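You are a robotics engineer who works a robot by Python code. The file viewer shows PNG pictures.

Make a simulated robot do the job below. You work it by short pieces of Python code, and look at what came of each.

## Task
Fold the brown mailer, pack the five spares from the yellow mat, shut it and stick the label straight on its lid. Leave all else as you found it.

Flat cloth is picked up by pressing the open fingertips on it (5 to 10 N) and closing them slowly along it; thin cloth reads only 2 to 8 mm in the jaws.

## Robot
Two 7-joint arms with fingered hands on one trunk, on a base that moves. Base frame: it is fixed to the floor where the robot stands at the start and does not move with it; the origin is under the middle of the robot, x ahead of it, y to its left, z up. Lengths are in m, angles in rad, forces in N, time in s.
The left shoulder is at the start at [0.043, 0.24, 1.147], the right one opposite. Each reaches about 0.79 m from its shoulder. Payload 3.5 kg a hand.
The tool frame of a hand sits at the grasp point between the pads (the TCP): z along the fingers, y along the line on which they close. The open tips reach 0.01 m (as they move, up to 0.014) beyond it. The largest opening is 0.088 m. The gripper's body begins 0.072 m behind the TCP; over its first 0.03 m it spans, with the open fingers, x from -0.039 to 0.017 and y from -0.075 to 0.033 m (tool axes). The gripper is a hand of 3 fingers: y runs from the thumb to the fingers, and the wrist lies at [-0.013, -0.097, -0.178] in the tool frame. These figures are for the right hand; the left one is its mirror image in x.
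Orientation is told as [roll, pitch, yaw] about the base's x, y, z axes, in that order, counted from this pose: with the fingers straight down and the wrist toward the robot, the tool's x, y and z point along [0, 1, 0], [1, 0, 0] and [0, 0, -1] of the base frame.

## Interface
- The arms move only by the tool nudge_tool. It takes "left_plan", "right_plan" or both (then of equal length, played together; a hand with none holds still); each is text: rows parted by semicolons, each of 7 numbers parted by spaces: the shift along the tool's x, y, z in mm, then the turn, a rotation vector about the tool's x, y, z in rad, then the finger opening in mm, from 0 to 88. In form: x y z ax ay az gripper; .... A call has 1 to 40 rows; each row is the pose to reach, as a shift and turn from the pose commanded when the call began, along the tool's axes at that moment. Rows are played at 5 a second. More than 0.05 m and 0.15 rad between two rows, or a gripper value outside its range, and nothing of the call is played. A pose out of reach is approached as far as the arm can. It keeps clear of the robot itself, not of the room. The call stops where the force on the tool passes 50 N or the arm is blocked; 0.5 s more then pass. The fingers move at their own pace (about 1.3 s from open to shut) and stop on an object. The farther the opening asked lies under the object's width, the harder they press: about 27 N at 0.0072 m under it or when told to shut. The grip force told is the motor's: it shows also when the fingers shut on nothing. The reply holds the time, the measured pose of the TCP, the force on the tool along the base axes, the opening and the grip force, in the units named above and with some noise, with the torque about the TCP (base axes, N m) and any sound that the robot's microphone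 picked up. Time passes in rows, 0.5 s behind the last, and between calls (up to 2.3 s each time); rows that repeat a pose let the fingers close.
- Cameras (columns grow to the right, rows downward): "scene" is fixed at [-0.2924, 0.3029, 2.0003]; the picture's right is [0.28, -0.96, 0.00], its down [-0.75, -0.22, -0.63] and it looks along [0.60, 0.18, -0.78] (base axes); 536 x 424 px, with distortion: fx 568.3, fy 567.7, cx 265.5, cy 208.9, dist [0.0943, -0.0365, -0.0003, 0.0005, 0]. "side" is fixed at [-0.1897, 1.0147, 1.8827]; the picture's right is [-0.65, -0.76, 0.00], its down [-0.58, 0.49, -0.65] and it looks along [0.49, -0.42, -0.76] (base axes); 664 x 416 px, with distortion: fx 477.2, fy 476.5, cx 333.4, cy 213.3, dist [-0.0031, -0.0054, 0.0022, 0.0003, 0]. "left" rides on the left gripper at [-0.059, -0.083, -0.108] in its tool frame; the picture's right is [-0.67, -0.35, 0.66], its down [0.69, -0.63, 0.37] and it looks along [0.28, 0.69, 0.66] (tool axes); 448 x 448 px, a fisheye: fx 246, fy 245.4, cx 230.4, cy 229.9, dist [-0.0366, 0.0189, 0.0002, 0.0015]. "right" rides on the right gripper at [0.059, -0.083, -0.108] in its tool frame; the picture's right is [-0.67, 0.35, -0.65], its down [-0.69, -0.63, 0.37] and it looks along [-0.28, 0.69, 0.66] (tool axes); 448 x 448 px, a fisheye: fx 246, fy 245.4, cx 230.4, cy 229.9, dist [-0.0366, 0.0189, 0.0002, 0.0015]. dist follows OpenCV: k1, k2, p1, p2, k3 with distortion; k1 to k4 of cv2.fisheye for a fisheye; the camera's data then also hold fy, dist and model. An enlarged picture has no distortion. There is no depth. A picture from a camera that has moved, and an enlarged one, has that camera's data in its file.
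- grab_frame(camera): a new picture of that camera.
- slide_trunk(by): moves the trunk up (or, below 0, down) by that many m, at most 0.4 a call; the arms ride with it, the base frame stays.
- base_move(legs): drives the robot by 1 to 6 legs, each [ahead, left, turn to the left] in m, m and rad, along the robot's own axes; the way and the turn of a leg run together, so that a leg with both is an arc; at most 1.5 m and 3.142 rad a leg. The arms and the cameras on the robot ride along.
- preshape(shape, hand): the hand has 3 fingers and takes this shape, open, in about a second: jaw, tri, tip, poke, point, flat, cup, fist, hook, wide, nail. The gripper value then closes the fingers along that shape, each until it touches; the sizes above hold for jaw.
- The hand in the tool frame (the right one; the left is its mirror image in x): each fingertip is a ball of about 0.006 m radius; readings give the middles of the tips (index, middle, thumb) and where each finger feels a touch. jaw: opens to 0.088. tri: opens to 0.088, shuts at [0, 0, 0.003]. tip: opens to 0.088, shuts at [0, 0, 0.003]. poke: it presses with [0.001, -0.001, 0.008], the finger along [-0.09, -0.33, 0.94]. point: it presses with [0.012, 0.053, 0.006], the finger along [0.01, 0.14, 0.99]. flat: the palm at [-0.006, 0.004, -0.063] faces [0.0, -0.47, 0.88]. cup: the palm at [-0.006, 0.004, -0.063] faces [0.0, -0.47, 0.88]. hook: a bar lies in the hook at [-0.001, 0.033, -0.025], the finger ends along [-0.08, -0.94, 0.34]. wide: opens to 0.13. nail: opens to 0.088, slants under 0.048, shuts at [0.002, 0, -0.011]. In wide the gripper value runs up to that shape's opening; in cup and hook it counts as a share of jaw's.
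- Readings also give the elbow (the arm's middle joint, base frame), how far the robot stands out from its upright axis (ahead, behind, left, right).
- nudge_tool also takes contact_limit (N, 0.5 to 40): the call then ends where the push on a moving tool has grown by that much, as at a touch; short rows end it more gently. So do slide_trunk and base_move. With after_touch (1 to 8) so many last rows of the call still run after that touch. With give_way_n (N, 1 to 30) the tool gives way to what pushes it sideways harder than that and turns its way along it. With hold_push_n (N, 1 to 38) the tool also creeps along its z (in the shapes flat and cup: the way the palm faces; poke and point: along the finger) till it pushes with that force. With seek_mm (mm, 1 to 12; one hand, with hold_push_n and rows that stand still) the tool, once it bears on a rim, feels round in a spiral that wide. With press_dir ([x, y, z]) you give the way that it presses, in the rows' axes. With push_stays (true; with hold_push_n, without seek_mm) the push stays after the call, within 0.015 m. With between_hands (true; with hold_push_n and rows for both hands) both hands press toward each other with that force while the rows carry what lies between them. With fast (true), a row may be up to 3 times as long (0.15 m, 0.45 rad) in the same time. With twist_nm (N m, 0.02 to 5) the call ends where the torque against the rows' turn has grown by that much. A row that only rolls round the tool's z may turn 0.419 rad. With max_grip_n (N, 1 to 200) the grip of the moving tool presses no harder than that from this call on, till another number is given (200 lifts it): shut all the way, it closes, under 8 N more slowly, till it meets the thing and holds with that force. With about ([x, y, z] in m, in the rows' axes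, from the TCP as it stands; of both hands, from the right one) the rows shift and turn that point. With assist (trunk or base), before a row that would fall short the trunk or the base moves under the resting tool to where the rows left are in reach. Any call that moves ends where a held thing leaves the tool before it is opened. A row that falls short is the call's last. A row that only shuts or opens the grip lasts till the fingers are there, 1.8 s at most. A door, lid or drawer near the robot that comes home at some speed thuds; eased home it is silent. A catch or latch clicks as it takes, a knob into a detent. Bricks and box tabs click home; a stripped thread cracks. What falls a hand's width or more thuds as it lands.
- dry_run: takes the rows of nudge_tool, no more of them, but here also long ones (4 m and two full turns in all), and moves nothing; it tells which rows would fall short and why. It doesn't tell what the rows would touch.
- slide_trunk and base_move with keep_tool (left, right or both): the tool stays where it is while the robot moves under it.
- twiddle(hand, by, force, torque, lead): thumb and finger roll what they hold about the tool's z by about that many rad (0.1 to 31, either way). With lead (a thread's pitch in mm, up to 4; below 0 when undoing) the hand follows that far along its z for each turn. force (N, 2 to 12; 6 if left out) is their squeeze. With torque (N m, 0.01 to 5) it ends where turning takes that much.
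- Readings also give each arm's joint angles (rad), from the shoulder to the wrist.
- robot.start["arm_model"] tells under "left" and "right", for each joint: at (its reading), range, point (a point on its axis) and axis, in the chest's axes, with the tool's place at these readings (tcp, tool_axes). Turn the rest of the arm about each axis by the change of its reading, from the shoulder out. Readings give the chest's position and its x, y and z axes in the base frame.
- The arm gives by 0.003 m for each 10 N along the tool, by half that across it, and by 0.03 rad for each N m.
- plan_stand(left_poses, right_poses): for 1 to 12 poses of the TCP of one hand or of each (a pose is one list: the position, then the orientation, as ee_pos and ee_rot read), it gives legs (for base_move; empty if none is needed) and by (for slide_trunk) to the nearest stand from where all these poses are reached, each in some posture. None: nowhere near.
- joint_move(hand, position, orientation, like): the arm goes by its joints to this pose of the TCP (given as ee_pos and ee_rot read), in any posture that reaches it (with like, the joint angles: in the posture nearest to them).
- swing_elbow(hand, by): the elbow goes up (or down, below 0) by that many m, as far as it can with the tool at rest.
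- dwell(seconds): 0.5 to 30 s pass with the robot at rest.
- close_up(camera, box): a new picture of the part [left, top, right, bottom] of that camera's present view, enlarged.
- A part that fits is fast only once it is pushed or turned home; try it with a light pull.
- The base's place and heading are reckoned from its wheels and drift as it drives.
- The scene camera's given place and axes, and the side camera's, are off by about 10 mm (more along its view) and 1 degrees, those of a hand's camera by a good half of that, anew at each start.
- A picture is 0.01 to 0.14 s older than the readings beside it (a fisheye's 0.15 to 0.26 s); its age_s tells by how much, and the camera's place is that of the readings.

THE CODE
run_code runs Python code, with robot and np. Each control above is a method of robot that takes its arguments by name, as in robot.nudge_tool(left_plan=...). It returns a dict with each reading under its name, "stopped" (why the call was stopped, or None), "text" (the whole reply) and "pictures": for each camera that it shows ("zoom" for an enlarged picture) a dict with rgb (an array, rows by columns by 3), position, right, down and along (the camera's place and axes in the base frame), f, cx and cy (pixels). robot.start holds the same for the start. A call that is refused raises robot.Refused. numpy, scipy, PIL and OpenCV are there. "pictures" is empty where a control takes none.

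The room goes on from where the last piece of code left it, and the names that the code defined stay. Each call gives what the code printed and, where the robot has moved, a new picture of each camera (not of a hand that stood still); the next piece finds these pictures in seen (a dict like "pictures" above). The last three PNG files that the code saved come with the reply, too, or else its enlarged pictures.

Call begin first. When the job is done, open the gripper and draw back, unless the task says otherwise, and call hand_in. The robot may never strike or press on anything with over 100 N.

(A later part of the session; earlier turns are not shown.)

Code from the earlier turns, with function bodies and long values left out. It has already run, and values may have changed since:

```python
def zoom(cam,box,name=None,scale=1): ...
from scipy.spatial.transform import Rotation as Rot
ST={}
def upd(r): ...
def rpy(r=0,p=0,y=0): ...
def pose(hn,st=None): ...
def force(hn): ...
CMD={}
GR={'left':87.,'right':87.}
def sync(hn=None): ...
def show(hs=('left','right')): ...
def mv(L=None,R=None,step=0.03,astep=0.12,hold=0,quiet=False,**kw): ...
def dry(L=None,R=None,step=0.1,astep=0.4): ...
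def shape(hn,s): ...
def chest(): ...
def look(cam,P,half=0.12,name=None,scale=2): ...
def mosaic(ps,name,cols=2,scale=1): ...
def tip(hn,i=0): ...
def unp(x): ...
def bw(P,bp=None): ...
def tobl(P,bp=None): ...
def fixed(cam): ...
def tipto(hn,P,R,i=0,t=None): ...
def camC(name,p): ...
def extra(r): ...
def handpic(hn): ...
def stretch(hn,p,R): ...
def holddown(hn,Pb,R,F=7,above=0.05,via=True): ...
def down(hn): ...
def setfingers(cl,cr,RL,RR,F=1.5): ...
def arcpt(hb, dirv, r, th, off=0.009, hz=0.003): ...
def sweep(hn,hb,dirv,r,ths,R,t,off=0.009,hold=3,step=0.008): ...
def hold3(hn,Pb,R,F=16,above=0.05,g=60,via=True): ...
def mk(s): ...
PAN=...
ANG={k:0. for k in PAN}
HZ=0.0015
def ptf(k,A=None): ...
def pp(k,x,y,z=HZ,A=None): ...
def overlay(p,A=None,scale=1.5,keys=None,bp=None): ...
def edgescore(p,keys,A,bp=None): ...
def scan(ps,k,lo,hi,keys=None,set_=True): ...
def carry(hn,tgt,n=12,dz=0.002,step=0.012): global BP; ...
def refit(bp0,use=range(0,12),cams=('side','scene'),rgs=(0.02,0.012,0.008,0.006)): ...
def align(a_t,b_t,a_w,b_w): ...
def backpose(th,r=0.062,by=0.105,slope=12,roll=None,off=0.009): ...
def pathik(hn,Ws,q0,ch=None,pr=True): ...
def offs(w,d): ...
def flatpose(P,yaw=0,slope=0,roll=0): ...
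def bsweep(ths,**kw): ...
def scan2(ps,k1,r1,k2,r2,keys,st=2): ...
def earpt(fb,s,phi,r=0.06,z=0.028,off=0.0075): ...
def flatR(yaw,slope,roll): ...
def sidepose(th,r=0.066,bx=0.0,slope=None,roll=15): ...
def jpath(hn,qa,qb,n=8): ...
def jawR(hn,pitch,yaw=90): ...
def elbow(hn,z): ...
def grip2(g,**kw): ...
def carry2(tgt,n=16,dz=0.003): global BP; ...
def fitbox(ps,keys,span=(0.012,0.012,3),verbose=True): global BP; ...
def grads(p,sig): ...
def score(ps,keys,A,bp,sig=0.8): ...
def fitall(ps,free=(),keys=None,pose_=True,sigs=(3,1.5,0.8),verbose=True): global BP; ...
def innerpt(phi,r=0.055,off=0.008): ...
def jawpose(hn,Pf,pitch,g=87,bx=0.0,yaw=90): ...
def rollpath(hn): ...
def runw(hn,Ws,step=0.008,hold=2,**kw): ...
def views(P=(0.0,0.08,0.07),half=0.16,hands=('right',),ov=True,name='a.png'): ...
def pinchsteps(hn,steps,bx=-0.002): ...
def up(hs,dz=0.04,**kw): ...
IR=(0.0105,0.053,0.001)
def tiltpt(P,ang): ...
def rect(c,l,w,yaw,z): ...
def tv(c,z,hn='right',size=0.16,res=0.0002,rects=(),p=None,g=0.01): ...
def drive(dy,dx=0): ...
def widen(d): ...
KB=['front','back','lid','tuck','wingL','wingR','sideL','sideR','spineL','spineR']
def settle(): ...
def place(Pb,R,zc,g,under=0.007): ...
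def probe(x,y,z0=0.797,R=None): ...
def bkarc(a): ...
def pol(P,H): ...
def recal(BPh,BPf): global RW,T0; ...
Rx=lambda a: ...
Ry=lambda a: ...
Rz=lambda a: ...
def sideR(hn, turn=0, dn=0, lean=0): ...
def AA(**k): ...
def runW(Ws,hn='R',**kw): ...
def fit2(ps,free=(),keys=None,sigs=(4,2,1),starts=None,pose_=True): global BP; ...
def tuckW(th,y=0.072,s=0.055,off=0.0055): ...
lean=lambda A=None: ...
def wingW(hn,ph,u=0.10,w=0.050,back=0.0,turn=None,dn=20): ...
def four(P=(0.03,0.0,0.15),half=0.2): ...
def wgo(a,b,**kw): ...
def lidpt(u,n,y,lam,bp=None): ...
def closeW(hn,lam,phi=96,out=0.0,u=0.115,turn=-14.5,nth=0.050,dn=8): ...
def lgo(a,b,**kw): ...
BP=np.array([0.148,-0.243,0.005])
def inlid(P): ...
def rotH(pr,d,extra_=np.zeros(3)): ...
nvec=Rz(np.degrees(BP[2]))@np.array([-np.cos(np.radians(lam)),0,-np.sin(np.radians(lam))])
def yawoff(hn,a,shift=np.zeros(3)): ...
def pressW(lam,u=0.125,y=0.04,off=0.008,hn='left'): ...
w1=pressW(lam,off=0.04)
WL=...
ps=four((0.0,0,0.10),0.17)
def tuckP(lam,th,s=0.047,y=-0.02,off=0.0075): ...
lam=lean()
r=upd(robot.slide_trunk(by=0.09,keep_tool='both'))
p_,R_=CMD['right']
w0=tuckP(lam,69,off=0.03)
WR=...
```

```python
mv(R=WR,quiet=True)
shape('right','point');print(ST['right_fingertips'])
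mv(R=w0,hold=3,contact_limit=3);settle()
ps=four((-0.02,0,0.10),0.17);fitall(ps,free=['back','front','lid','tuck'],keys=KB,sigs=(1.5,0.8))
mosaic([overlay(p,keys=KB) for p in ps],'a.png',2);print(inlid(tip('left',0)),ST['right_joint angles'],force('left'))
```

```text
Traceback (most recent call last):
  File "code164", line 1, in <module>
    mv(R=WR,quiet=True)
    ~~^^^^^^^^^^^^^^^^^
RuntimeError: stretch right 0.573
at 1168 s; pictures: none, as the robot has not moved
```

```python
print(stretch('right',*CMD['right']))
p_,R_=CMD['right']
WR=[(p_+[-0.005,-0.015,0.04],R_),(p_+[-0.03,-0.06,0.06],Rot.from_rotvec(0.5*Rot.from_matrix(w0[1]@R_.T).as_rotvec()).as_matrix()@R_),(w0[0]+[0.01,-0.14,0.0],w0[1])]
print([stretch('right',*w) for w in WR])
mv(R=WR,quiet=True)
shape('right','point');print(ST['right_fingertips'])
mv(R=w0,hold=3,contact_limit=3);settle()
ps=four((-0.02,0,0.10),0.17);fitall(ps,free=['back','front','lid','tuck'],keys=KB,sigs=(1.5,0.8))
mosaic([overlay(p,keys=KB) for p in ps],'a.png',2);print(inlid(tip('left',0)),ST['right_joint angles'],force('left'))
```

```text
0.567776797905023
[np.float64(0.5430775808365439), np.float64(0.4358455722847609), np.float64(0.34799946002200305)]
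[[0.0122, 0.0559, -0.0022], [-0.0081, -0.0053, -0.0458], [0.0157, 0.028, -0.0228]]
  >> left_touch: [[-0.0045, 0.0036, 0.0094], -, -]
right p [ 0.0166 -0.2958  0.9186] rpy [  0.1 -38.2  39.9] F [-0.1  1.  -0.2] w 0.0 gf 0.1 point
box [ 0.1452 -0.243 ] -0.66 {'back': 89.9, 'front': 88.3, 'lid': 54.8, 'tuck': 68.3}
[ 0.1245 -0.0067  0.0423] [-0.227, 0.194, -0.398, 2.136, 0.824, -0.684, -0.393] [ 0.4046 -1.2986  0.5   ]
at 1180 s; pictures: scene, right, side, a.png
```

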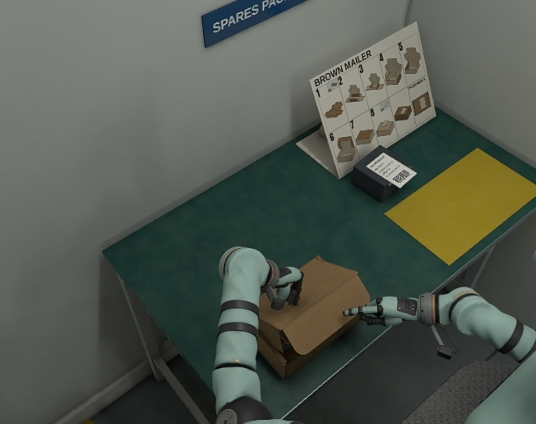

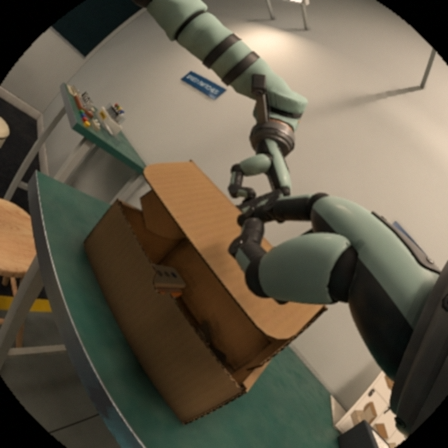

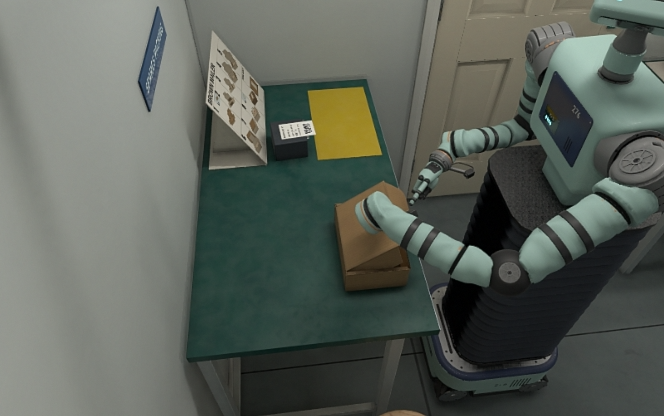

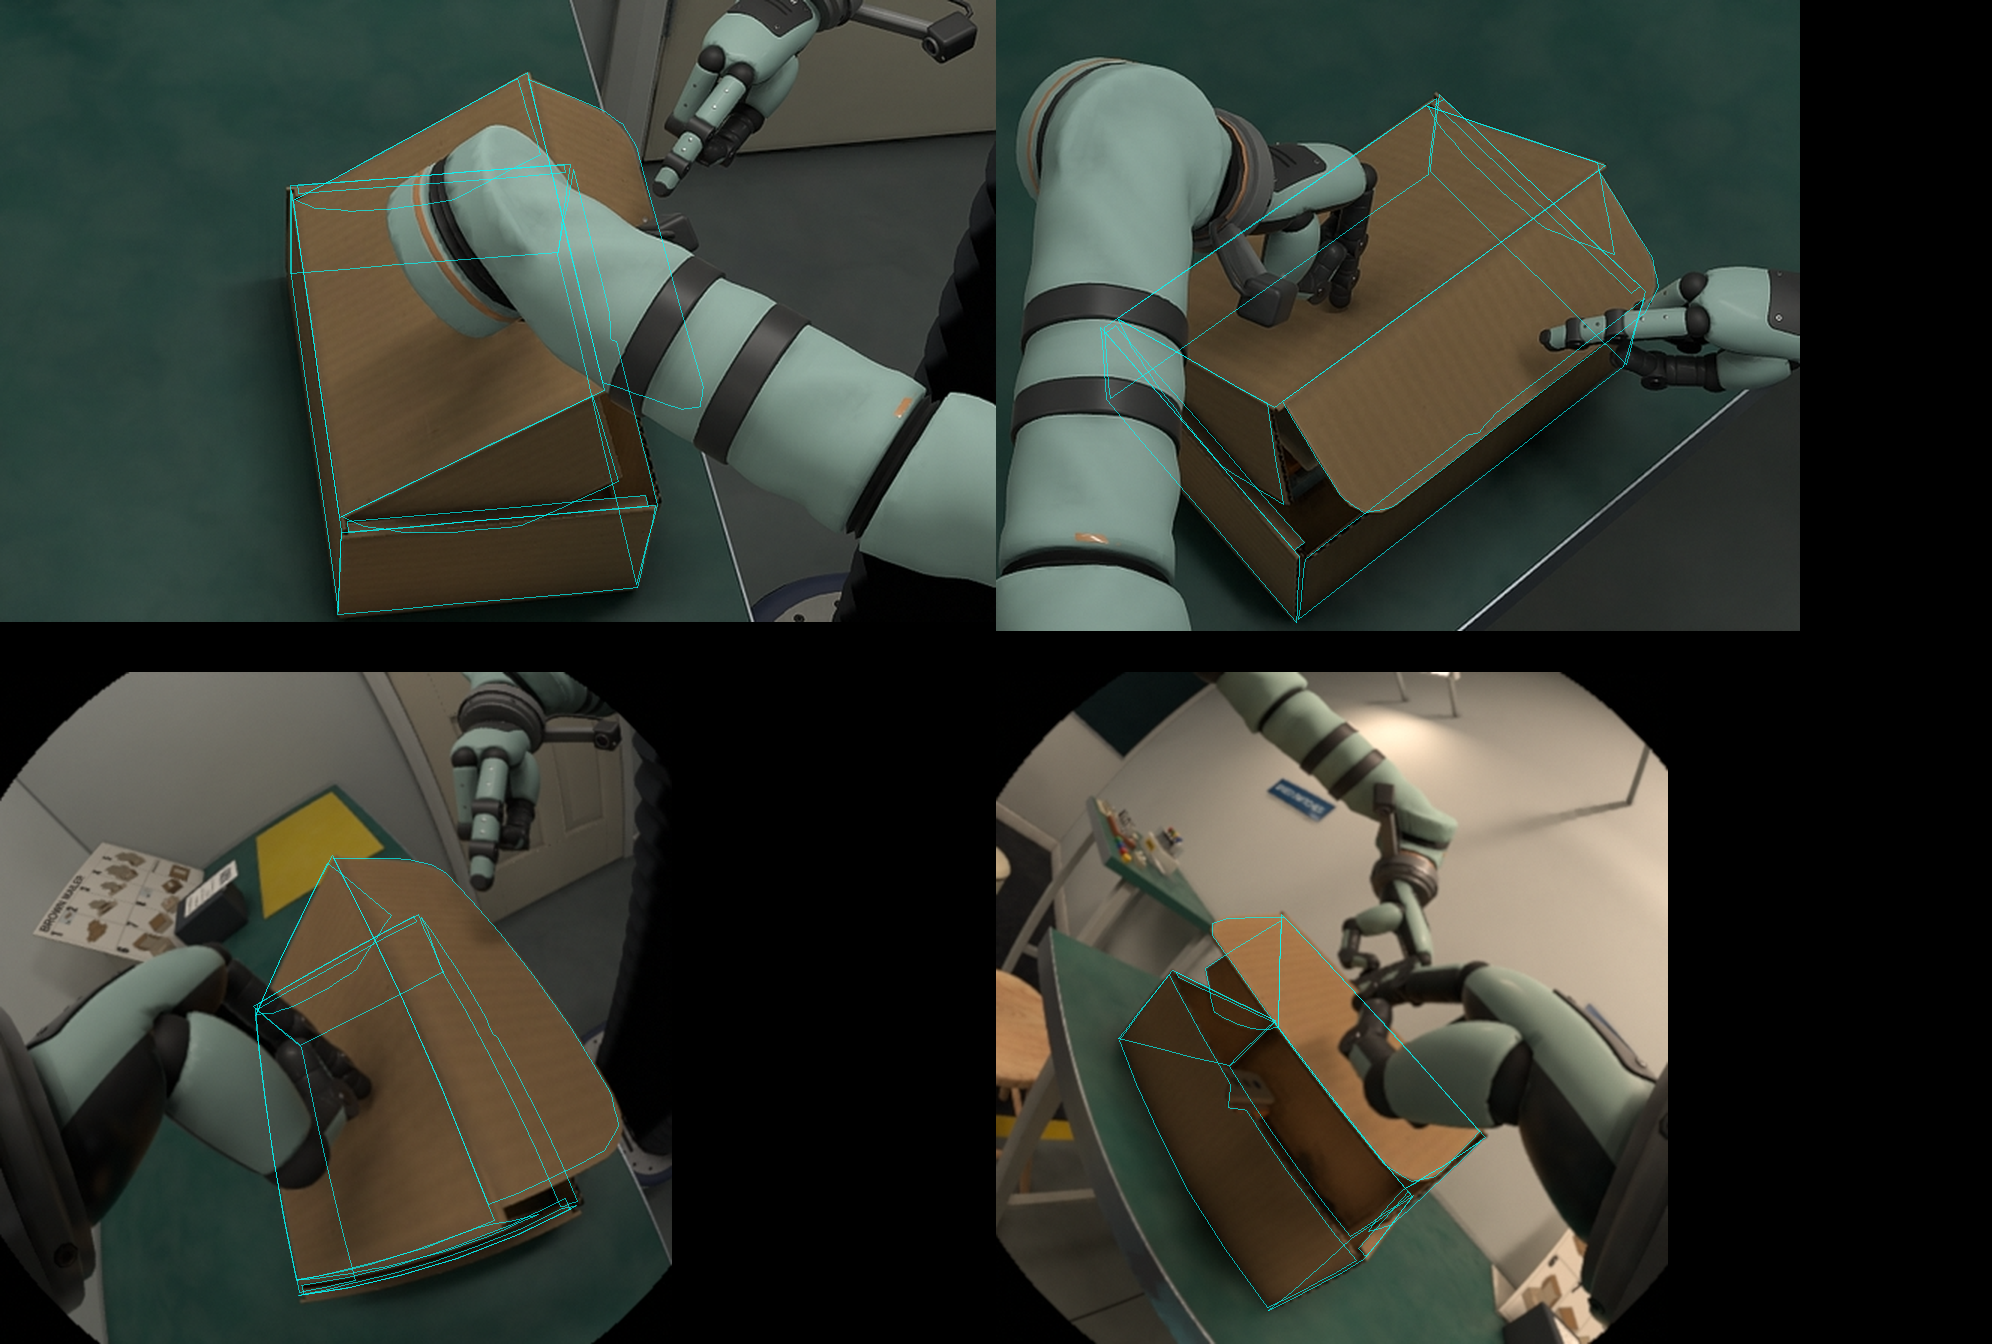

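```python
IR=np.array([0.012,0.0555,-0.002])
ANG['front']=87.3
lam=lean()
mv(R=tuckP(lam,68,off=0.012),step=0.01,quiet=True)
n=14;Ls=np.linspace(lam,59.5,n);Ts=np.linspace(68,105,n)
r=mv(L=[pressW(l,y=0.042,off=0.007) for l in Ls],R=[tuckP(l,t) for l,t in zip(Ls,Ts)],step=0.005,hold=3,contact_limit=10);print(force('left'),force('right'))
ps=four((-0.02,0,0.09),0.16);ANG['lid']+=4.5;ANG['tuck']=103;fitall(ps,free=['back','lid','tuck'],keys=KB,sigs=(2,1))
mosaic([overlay(p,keys=KB) for p in ps],'a.png',2)
print(pp('tuck',0.392,0,0),pp('front',-0.159,0.05,0.003))
```

```text
>> left_touch: [[-0.0042, 0.0022, 0.0093], -, -] | right_touch: [[0.0083, 0.0579, 0.0047], -, -]
left p [ 0.125  -0.2003  0.9319] rpy [-11.8   1.8 -80.9] F [-0.7  0.4  0.5] w 0.0 gf 0.0 poke
right p [ 0.0459 -0.2986  0.8611] rpy [ -0.2 -38.3  40. ] F [-1.9 -0.9  0. ] w 0.0 gf 0.1 point
[-0.7256  0.3515  0.5   ] [-1.9021 -0.9391  0.    ]
box [ 0.152  -0.2422] 0.41 {'back': 90.7, 'lid': 60.1, 'tuck': 95.6}
[-0.0881 -0.      0.0918] [-0.0841  0.05    0.0785]
at 1185 s; pictures: scene, right, left, side, a.png
```

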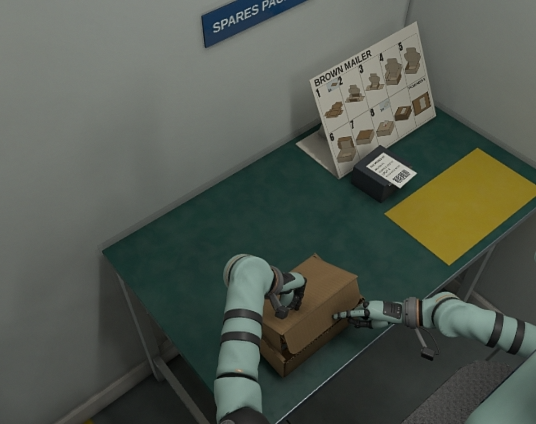

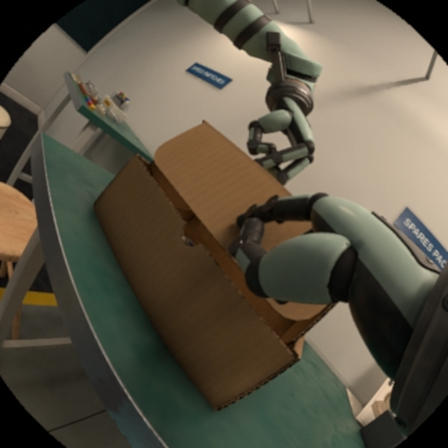

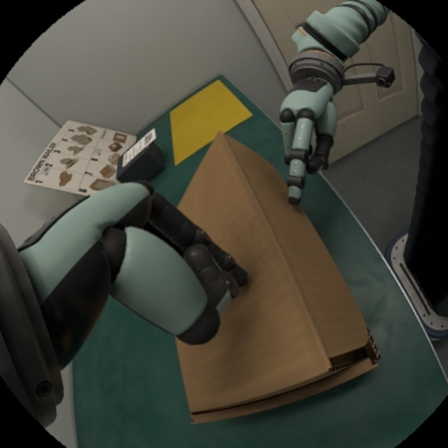

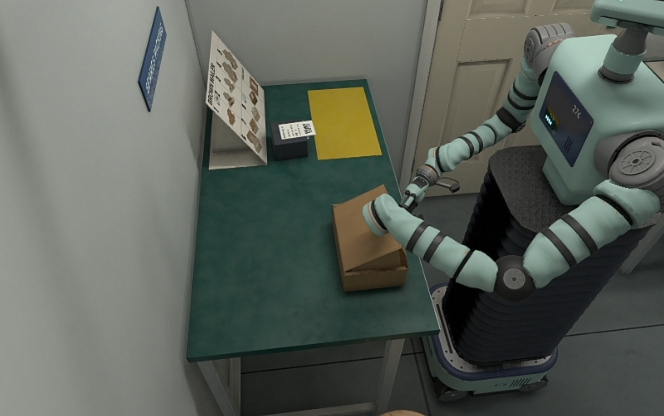

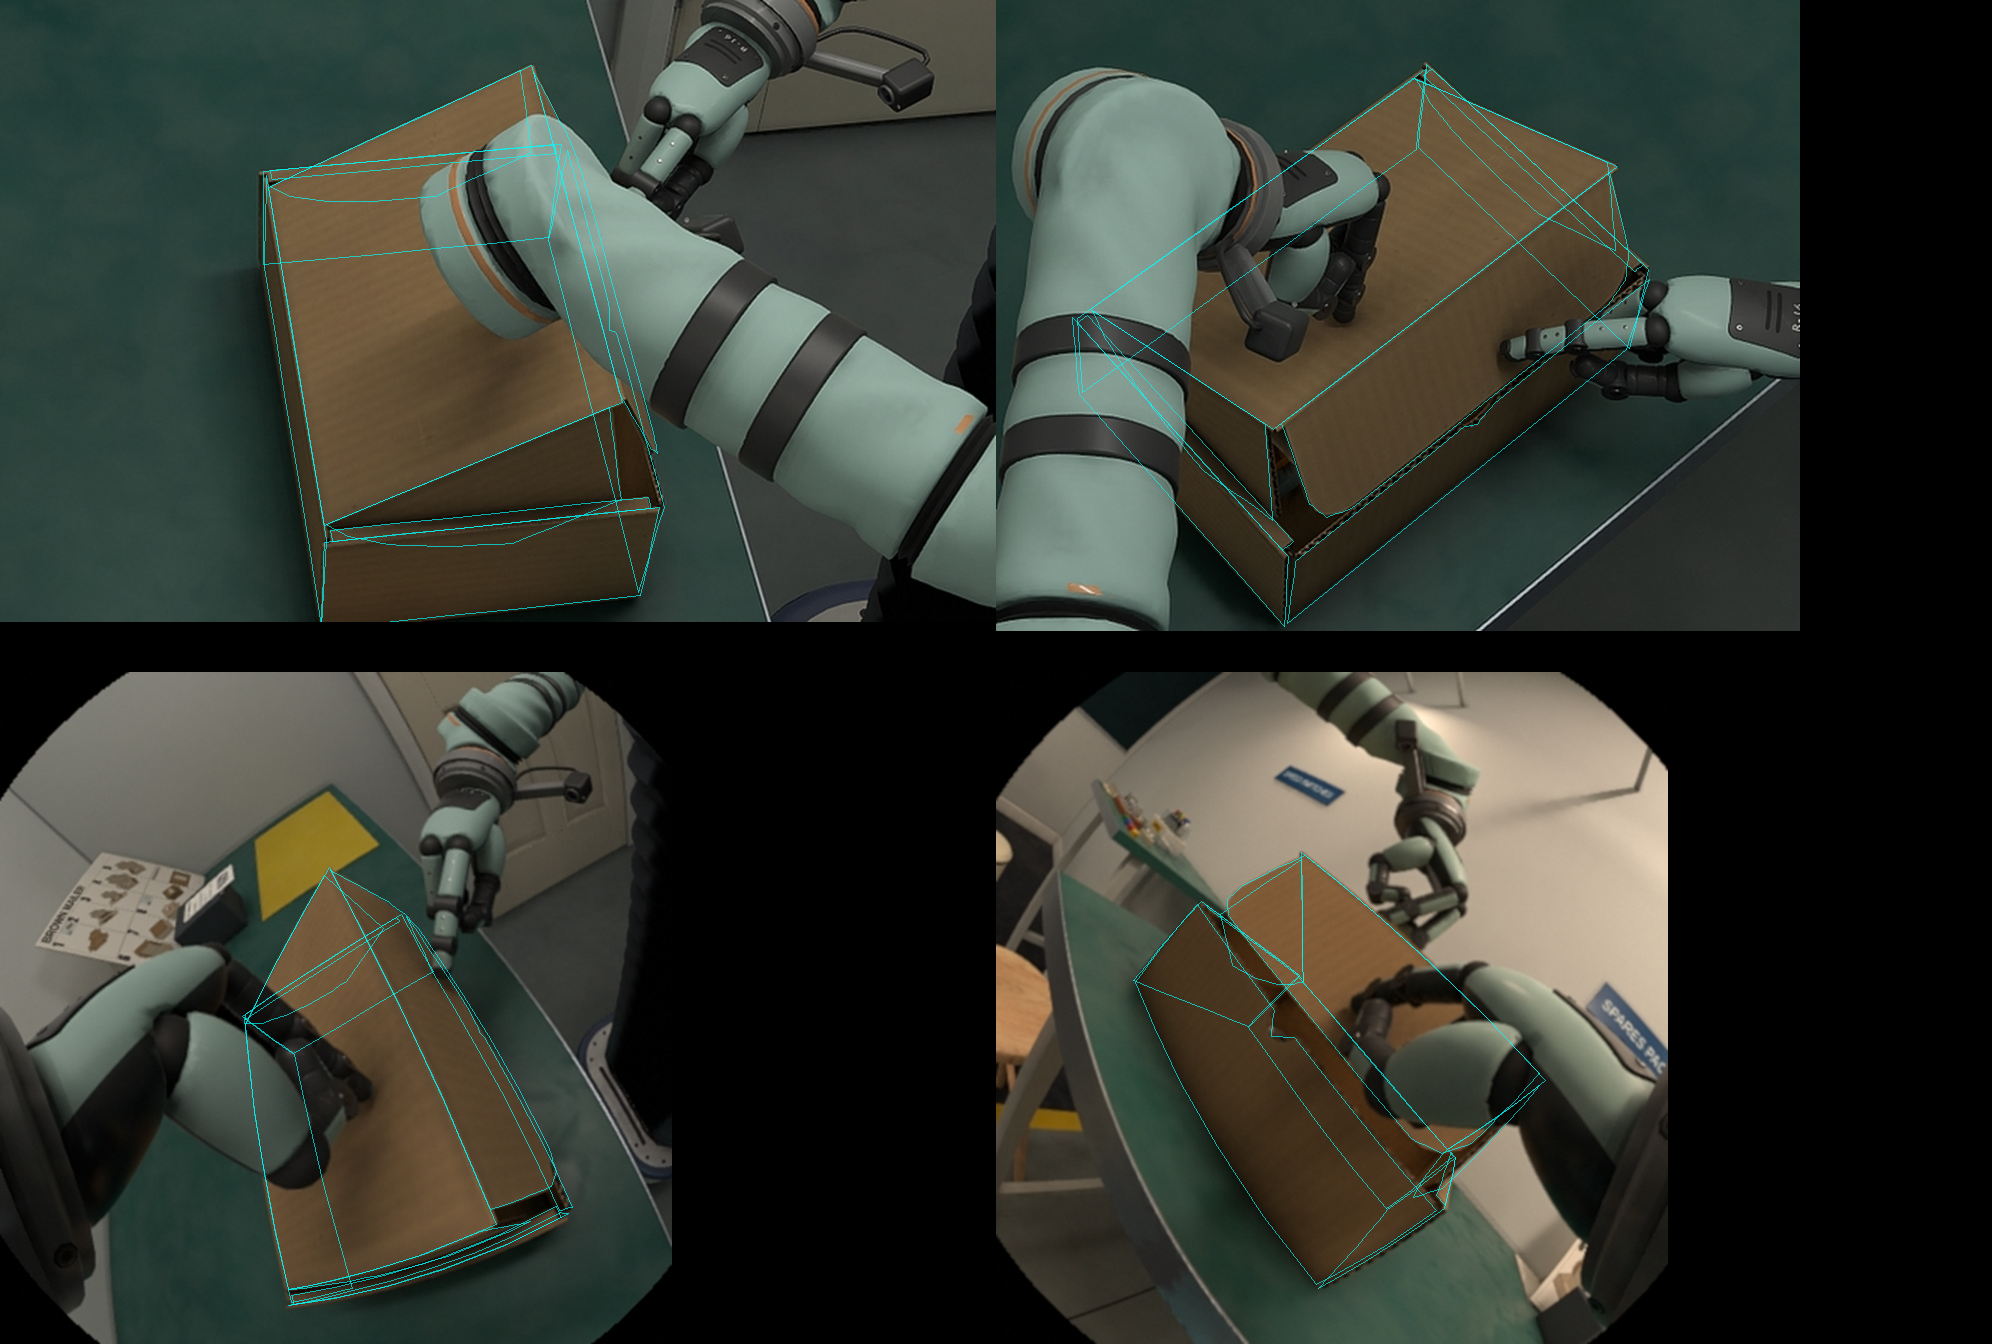

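```python
import inspect
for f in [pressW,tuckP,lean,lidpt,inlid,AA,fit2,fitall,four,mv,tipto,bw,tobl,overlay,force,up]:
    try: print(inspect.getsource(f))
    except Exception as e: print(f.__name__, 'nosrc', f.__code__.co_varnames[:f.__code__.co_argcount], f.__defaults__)
print(BP,ANG,KB)
show()
```

```text
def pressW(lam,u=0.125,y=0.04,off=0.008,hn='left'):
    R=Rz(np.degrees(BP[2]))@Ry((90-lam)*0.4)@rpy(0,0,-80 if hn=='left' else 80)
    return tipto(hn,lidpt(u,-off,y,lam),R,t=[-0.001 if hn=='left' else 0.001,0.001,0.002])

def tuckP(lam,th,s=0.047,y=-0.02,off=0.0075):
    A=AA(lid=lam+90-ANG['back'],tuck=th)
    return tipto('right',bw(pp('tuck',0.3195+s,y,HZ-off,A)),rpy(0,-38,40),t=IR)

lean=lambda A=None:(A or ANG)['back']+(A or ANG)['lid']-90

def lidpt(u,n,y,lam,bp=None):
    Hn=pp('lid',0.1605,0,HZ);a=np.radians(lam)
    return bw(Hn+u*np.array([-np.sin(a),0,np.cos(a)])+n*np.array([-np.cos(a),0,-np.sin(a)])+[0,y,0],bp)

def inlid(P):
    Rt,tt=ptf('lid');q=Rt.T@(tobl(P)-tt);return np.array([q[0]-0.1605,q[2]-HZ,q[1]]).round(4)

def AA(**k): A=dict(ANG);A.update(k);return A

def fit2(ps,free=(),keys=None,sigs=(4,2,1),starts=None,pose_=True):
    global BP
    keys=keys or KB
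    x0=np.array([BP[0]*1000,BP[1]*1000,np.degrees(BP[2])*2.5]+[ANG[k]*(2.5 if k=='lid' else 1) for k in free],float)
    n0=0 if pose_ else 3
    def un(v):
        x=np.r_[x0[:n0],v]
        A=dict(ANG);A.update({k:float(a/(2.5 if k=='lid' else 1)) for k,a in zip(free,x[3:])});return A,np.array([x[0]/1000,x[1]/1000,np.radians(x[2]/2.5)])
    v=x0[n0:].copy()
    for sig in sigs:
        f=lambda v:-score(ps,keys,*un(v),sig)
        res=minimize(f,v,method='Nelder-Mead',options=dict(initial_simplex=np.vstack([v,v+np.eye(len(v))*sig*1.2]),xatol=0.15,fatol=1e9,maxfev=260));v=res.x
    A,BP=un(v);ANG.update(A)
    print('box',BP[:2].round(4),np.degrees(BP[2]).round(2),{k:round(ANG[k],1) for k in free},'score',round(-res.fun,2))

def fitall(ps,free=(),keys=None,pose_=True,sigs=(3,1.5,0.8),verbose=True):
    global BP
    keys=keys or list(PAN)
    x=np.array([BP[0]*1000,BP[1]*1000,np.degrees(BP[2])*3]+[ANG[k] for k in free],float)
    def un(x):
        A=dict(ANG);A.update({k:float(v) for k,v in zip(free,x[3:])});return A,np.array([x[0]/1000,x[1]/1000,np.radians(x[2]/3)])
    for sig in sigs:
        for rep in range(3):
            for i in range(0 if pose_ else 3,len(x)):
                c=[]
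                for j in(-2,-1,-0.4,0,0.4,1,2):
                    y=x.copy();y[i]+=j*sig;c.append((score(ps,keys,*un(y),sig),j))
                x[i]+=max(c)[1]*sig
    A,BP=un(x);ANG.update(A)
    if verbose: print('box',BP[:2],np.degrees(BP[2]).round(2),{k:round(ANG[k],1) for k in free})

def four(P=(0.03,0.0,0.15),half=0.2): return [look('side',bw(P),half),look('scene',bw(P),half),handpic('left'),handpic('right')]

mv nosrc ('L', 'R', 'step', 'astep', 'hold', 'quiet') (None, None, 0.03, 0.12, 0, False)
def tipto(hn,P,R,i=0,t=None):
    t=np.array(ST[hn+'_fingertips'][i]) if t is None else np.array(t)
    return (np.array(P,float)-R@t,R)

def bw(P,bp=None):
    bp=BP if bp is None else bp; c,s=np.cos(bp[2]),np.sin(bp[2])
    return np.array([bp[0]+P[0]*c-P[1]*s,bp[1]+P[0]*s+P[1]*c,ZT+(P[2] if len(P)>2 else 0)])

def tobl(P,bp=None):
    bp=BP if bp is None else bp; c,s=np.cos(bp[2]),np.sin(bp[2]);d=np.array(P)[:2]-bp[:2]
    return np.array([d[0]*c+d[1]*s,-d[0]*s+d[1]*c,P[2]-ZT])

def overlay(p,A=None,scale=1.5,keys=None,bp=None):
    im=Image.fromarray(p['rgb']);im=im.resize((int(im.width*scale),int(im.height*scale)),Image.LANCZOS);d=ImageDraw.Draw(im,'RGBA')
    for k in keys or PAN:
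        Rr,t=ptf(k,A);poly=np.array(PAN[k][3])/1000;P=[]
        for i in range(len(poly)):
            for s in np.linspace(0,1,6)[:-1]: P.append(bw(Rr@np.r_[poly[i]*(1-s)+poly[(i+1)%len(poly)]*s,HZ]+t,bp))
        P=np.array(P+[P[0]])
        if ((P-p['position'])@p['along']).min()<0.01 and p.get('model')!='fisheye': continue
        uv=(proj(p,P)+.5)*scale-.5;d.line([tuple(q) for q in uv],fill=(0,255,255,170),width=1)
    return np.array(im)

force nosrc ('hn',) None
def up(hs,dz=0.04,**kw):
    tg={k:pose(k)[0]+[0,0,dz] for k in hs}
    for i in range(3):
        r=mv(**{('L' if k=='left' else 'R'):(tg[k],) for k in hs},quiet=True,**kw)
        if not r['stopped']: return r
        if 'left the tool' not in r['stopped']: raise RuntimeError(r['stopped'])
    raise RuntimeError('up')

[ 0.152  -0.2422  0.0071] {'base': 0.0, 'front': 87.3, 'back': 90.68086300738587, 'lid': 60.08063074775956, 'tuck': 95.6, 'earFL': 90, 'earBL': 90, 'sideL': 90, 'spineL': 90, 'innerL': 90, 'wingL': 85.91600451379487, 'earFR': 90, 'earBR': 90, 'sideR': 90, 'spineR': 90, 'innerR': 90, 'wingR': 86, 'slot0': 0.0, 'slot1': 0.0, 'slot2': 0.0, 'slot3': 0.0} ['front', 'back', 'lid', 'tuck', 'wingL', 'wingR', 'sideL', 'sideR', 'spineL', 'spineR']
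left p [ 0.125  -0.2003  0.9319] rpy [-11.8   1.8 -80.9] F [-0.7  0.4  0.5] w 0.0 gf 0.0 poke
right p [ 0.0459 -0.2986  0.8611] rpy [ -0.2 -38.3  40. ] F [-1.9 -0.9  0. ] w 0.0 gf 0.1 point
at 1185 s; pictures: none, as the robot has not moved
```

```python
ps=four((-0.03,0,0.11),0.17)
fit2(ps,('lid','tuck'))
mosaic([overlay(p,keys=KB,scale=1) for p in ps],'a.png',2,1.0)
mosaic([p['rgb'] for p in ps],'b.png',2,1.0)
print(lean(), tobl(tip('right',0)), inlid(tip('left',0)))
print(PAN['tuck'],PAN['lid'],PAN['wingL'],PAN['front'],HZ)
```

```text
box [ 0.1526 -0.2422] 0.46 {'lid': 60.1, 'tuck': 95.6} score 30501.42
60.779406874026364 [-0.0827 -0.0213  0.1129] [ 0.1313 -0.0066  0.0427]
('lid', (319.5, -105), (319.5, 105), [(319.5, -105), (372, -105), (386, -99), (392, -85), (392, 85), (386, 99), (372, 105), (319.5, 105)]) ('back', (160.5, -110), (160.5, 110), [(160.5, -110), (319.5, -110), (319.5, 110), (160.5, 110)]) ('lid', (162, 110), (313, 110), [(162, 110), (166, 125), (180, 143), (200, 160), (230, 178.5), (289, 178.5), (313, 110)]) ('base', (-82, -118), (-82, 118), [(-82, -118.5), (-159, -118.5), (-159, -10), (-149, 0), (-159, 10), (-159, 118.5), (-82, 118.5)]) 0.0015
at 1185 s; pictures: a.png, b.png
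```

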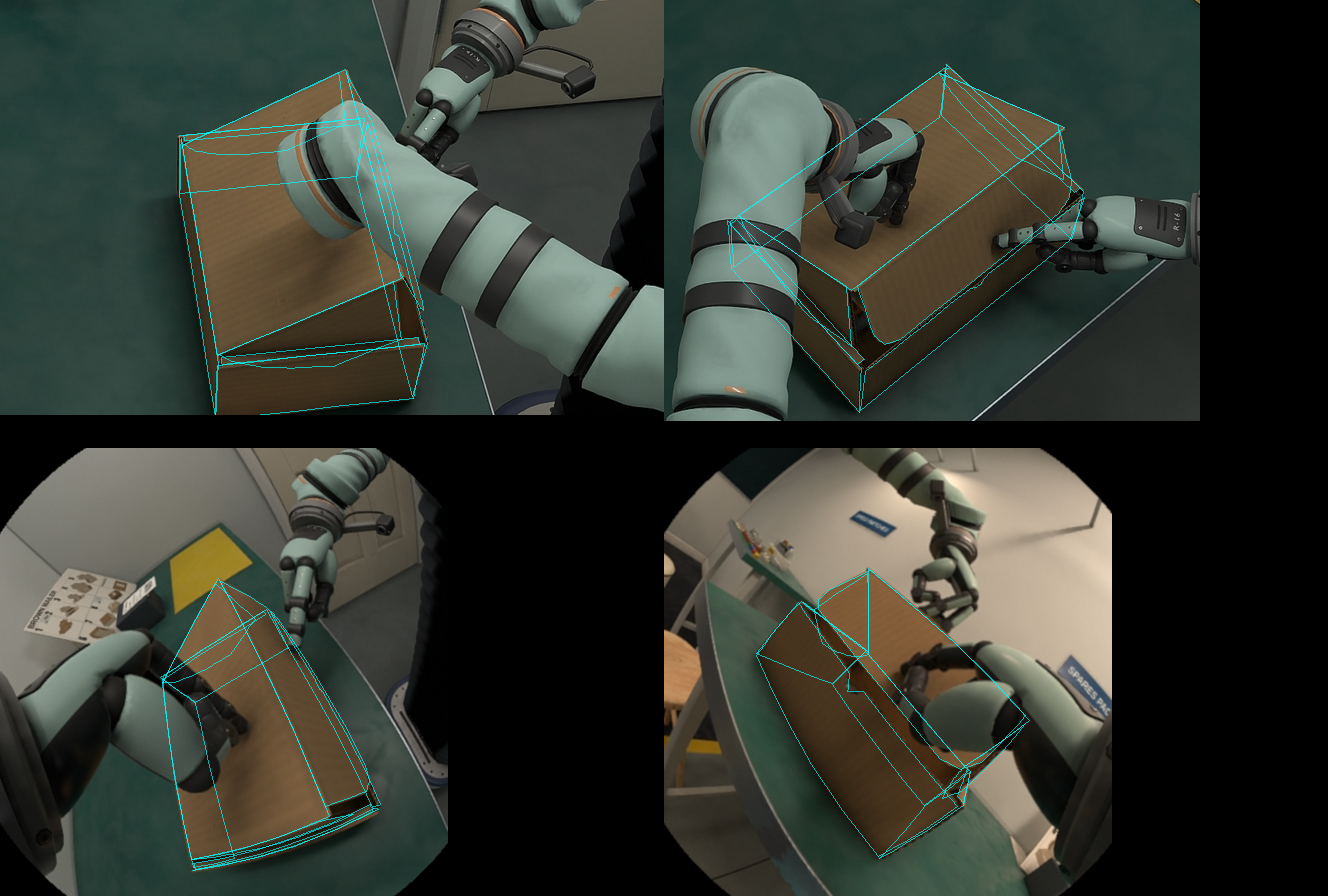

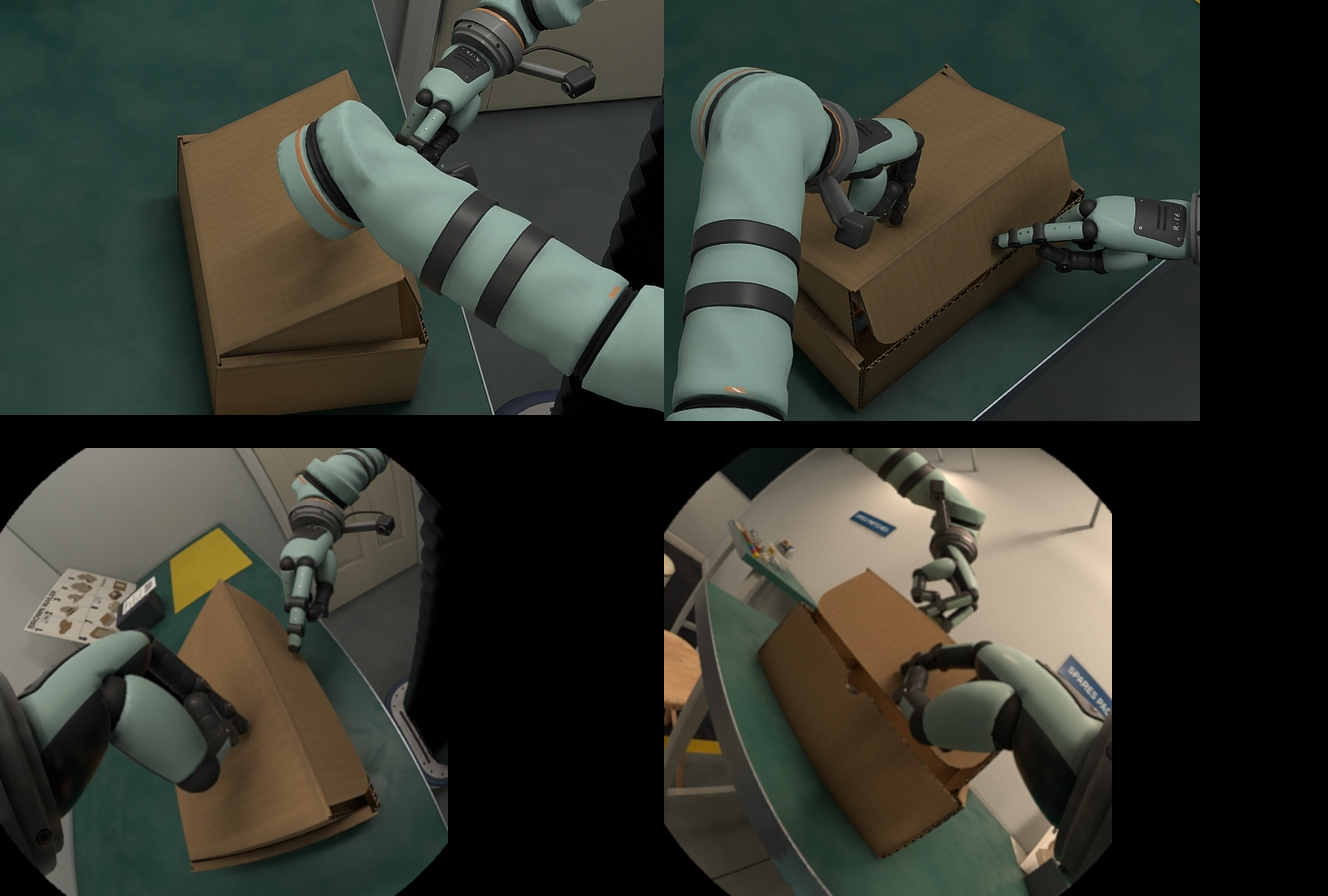

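```python
for lam in (60.8,62,63,64,65,66,68,70):
    row=[]
    for th in (96,100,104,108):
        A=AA(lid=lam+90-ANG['back'],tuck=th)
        t=pp('tuck',0.392,0,0,A); 
        row.append('%d:(%.4f,%.4f)'%(th,t[0],t[2]))
    A=AA(lid=lam+90-ANG['back'],tuck=104)
    f=pp('tuck',0.3195+0.053,0,HZ-0.0075,A)
    print(lam,row,'finger',f.round(4))
print(pp('front',-0.159,0.05,2*HZ),pp('front',-0.159,0.05,0))
mosaic([zoom('right',[120,130,330,380])['rgb'] if False else ps[3]['rgb'][120:400,110:370]],'a.png',1,3)
```

```text
60.8 ['96:(-0.0877,0.0915)', '100:(-0.0830,0.0896)', '104:(-0.0782,0.0880)', '108:(-0.0733,0.0867)'] finger [-0.0789 -0.      0.1084]
62 ['96:(-0.0879,0.0880)', '100:(-0.0832,0.0862)', '104:(-0.0783,0.0847)', '108:(-0.0734,0.0835)'] finger [-0.0794  0.      0.105 ]
63 ['96:(-0.0880,0.0850)', '100:(-0.0832,0.0833)', '104:(-0.0784,0.0819)', '108:(-0.0734,0.0808)'] finger [-0.0798  0.      0.1022]
64 ['96:(-0.0880,0.0821)', '100:(-0.0833,0.0804)', '104:(-0.0784,0.0791)', '108:(-0.0734,0.0781)'] finger [-0.0802  0.      0.0994]
65 ['96:(-0.0881,0.0791)', '100:(-0.0832,0.0775)', '104:(-0.0783,0.0763)', '108:(-0.0734,0.0754)'] finger [-0.0805  0.      0.0966]
66 ['96:(-0.0880,0.0762)', '100:(-0.0832,0.0747)', '104:(-0.0783,0.0735)', '108:(-0.0733,0.0727)'] finger [-0.0808  0.      0.0938]
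68 ['96:(-0.0878,0.0703)', '100:(-0.0829,0.0690)', '104:(-0.0779,0.0680)', '108:(-0.0729,0.0673)'] finger [-0.0812  0.      0.0881]
70 ['96:(-0.0873,0.0644)', '100:(-0.0824,0.0632)', '104:(-0.0774,0.0624)', '108:(-0.0724,0.0620)'] finger [-0.0813  0.      0.0824]
[-0.0841  0.05    0.0785] [-0.0871  0.05    0.0783]
at 1185 s; pictures: a.png
```

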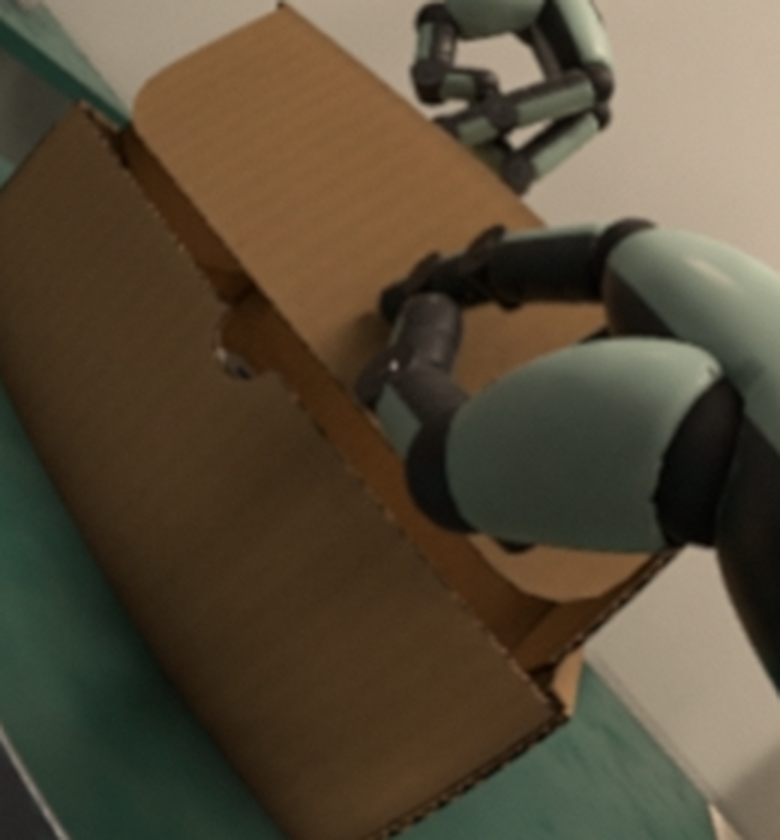

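```python
r=mv(L=[pressW(62,u=0.125,y=0.042,off=0.007),pressW(62.8,u=0.125,y=0.042,off=0.007),pressW(63,u=0.125,y=0.042,off=0.007)],
     R=[tuckP(61.5,97,s=0.050),tuckP(62,101,s=0.052),tuckP(62.5,106,s=0.053)],step=0.002,hold=2,contact_limit=8)
settle()
ps=four((-0.03,0,0.11),0.17)
fit2(ps,('lid','tuck','front'))
mosaic([overlay(p,keys=KB,scale=1) for p in ps],'a.png',2,1.0)
print(lean(), tobl(tip('right',0)), inlid(tip('left',0)),pp('tuck',0.392,0,0),pp('front',-0.159,0.05,2*HZ))
```

```text
>> right_touch: [[0.0076, 0.0584, 0.0044], -, -]
left p [ 0.1263 -0.201   0.9259] rpy [-10.5   1.7 -79.8] F [ 0.  -0.6  0.7] w 0.0 gf 0.0 poke
right p [ 0.0489 -0.3002  0.8485] rpy [ -0.1 -38.4  40.1] F [-2.4 -0.7  1.6] w 0.0802 gf 0.1 point
box [ 0.1571 -0.2417] 0.95 {'lid': 63.2, 'tuck': 99.1, 'front': 89.9} score 30492.51
63.8615920849804 [-0.0841 -0.0228  0.1   ] [ 0.1306 -0.0073  0.0416] [-0.0843  0.      0.0811] [-0.0806  0.05    0.0785]
at 1188 s; pictures: scene, right, left, side, a.png
```

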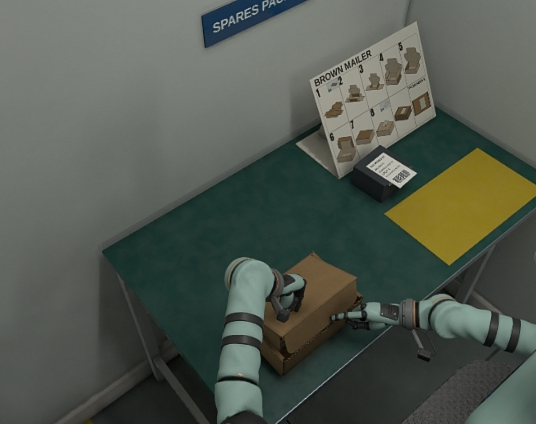

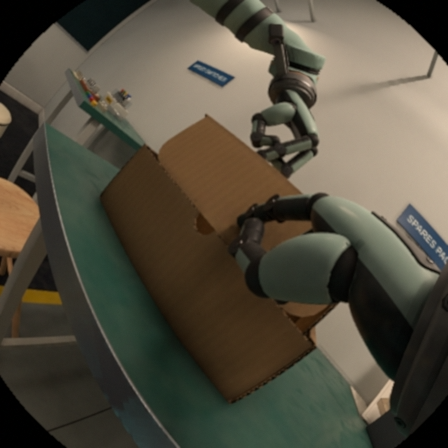

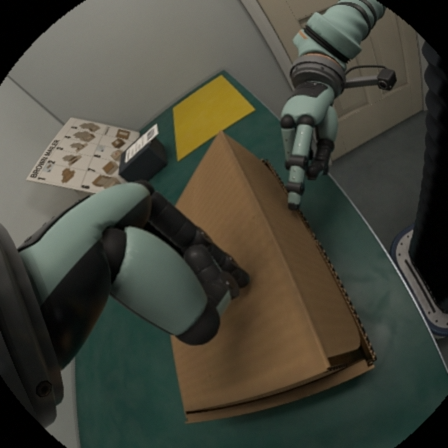

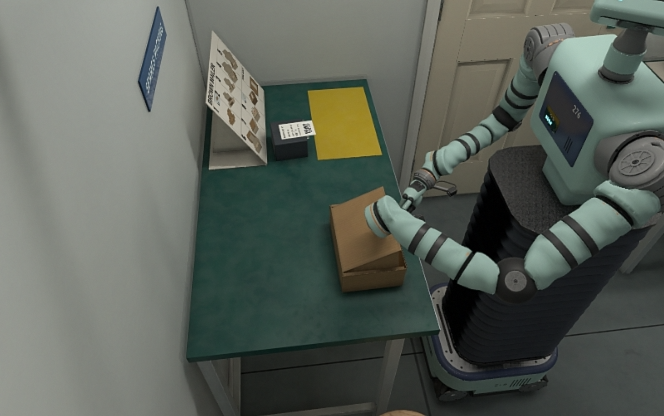

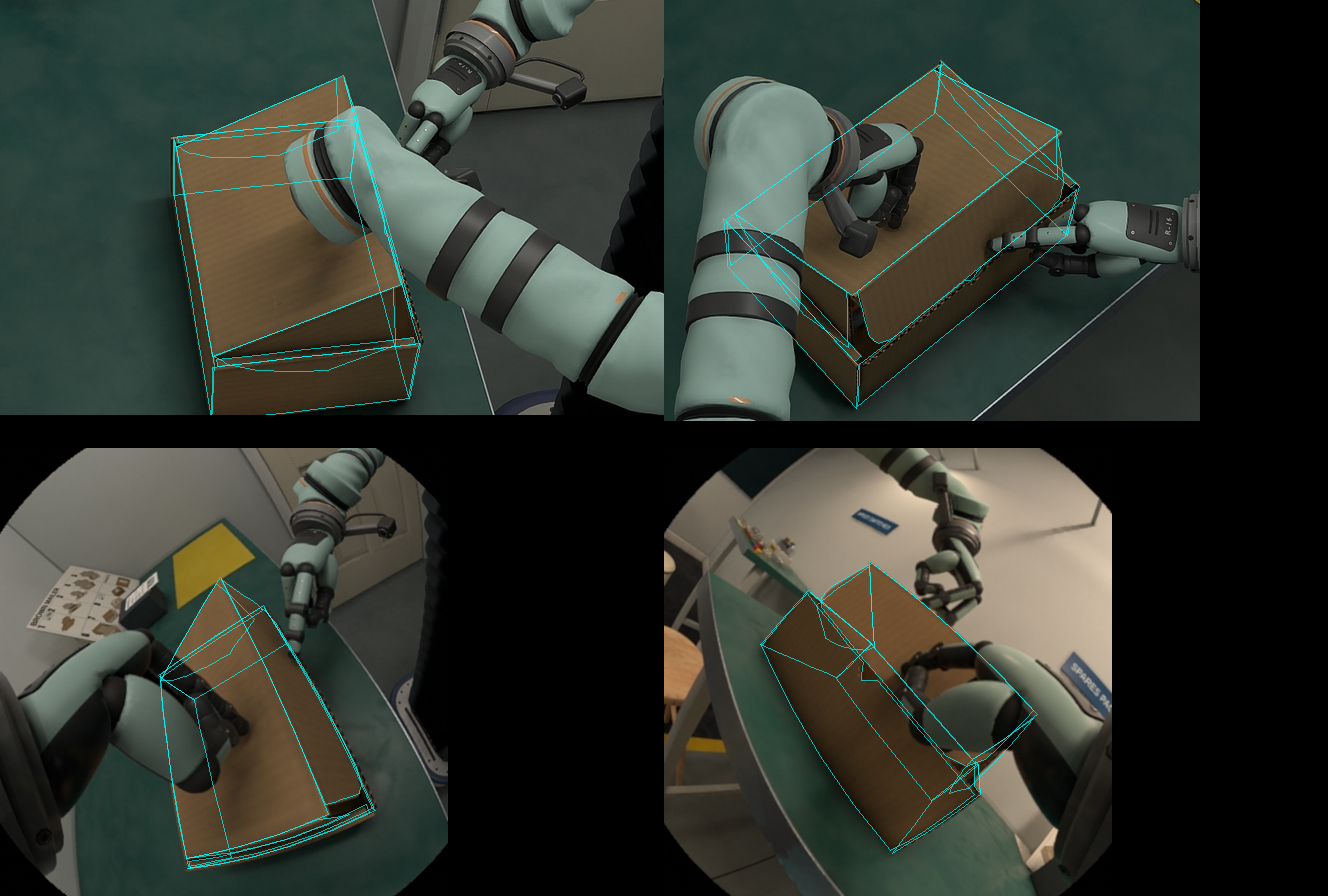

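```python
ANG['front']=87.3
pR,RR=CMD['right'][:2]; pL,RL=CMD['left'][:2]
print(pR,pose('right')[0],pL,pose('left')[0])
pR=pose('right')[0];pL=pose('left')[0];RR=rpy(0,-38,40);RL=pose('left')[1]
r=mv(L=[(pL+[-0.001,0,0],RL),(pL+[-0.002,0,0.0005],RL),(pL+[-0.003,0,0.001],RL)],
     R=[(pR+[0.0,0,0.002],RR),(pR+[0.003,0,0.003],RR),(pR+[0.006,0,0.004],RR)],step=0.002,hold=2,contact_limit=8)
settle()
ps=four((-0.03,0,0.11),0.17)
fit2(ps,('lid','tuck'))
mosaic([overlay(p,keys=KB,scale=1) for p in ps],'a.png',2,1.0)
print(lean(), tobl(tip('right',0)), inlid(tip('left',0)),pp('tuck',0.392,0,0),pp('front',-0.159,0.05,2*HZ))
mosaic([look('side',bw((-0.08,0.09,0.085)),0.05)['rgb'],look('scene',bw((-0.08,0.09,0.085)),0.05)['rgb'],look('scene',bw((-0.08,-0.09,0.085)),0.05)['rgb'],look('scene',bw((-0.08,0.0,0.085)),0.05)['rgb']],'b.png',2,1.0)
```

```text
[ 0.0499 -0.2992  0.8472] [ 0.0491 -0.3001  0.8481] [ 0.1263 -0.1993  0.9248] [ 0.1265 -0.2011  0.9262]
  >> left_touch: [[-0.0049, 0.0039, 0.0098], -, -] | right_touch: [[0.0076, 0.057, 0.0031], -, -]
left p [ 0.1239 -0.2022  0.9278] rpy [-10.5   1.7 -79.8] F [2.  0.9 2.1] w 0.0 gf 0.0 poke
right p [ 0.0542 -0.2993  0.8514] rpy [ -0.1 -38.3  40.1] F [-2.4  0.2  0.2] w 0.0802 gf 0.1 point
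box [ 0.1605 -0.2418] 1.74 {'lid': 63.6, 'tuck': 99.0} score 30999.88
64.28498558532823 [-0.0827 -0.0208  0.1041] [ 0.1363 -0.0073  0.0394] [-0.0845  0.      0.08  ] [-0.0841  0.05    0.0785]
at 1191 s; pictures: scene, right, left, side, a.png, b.png
```

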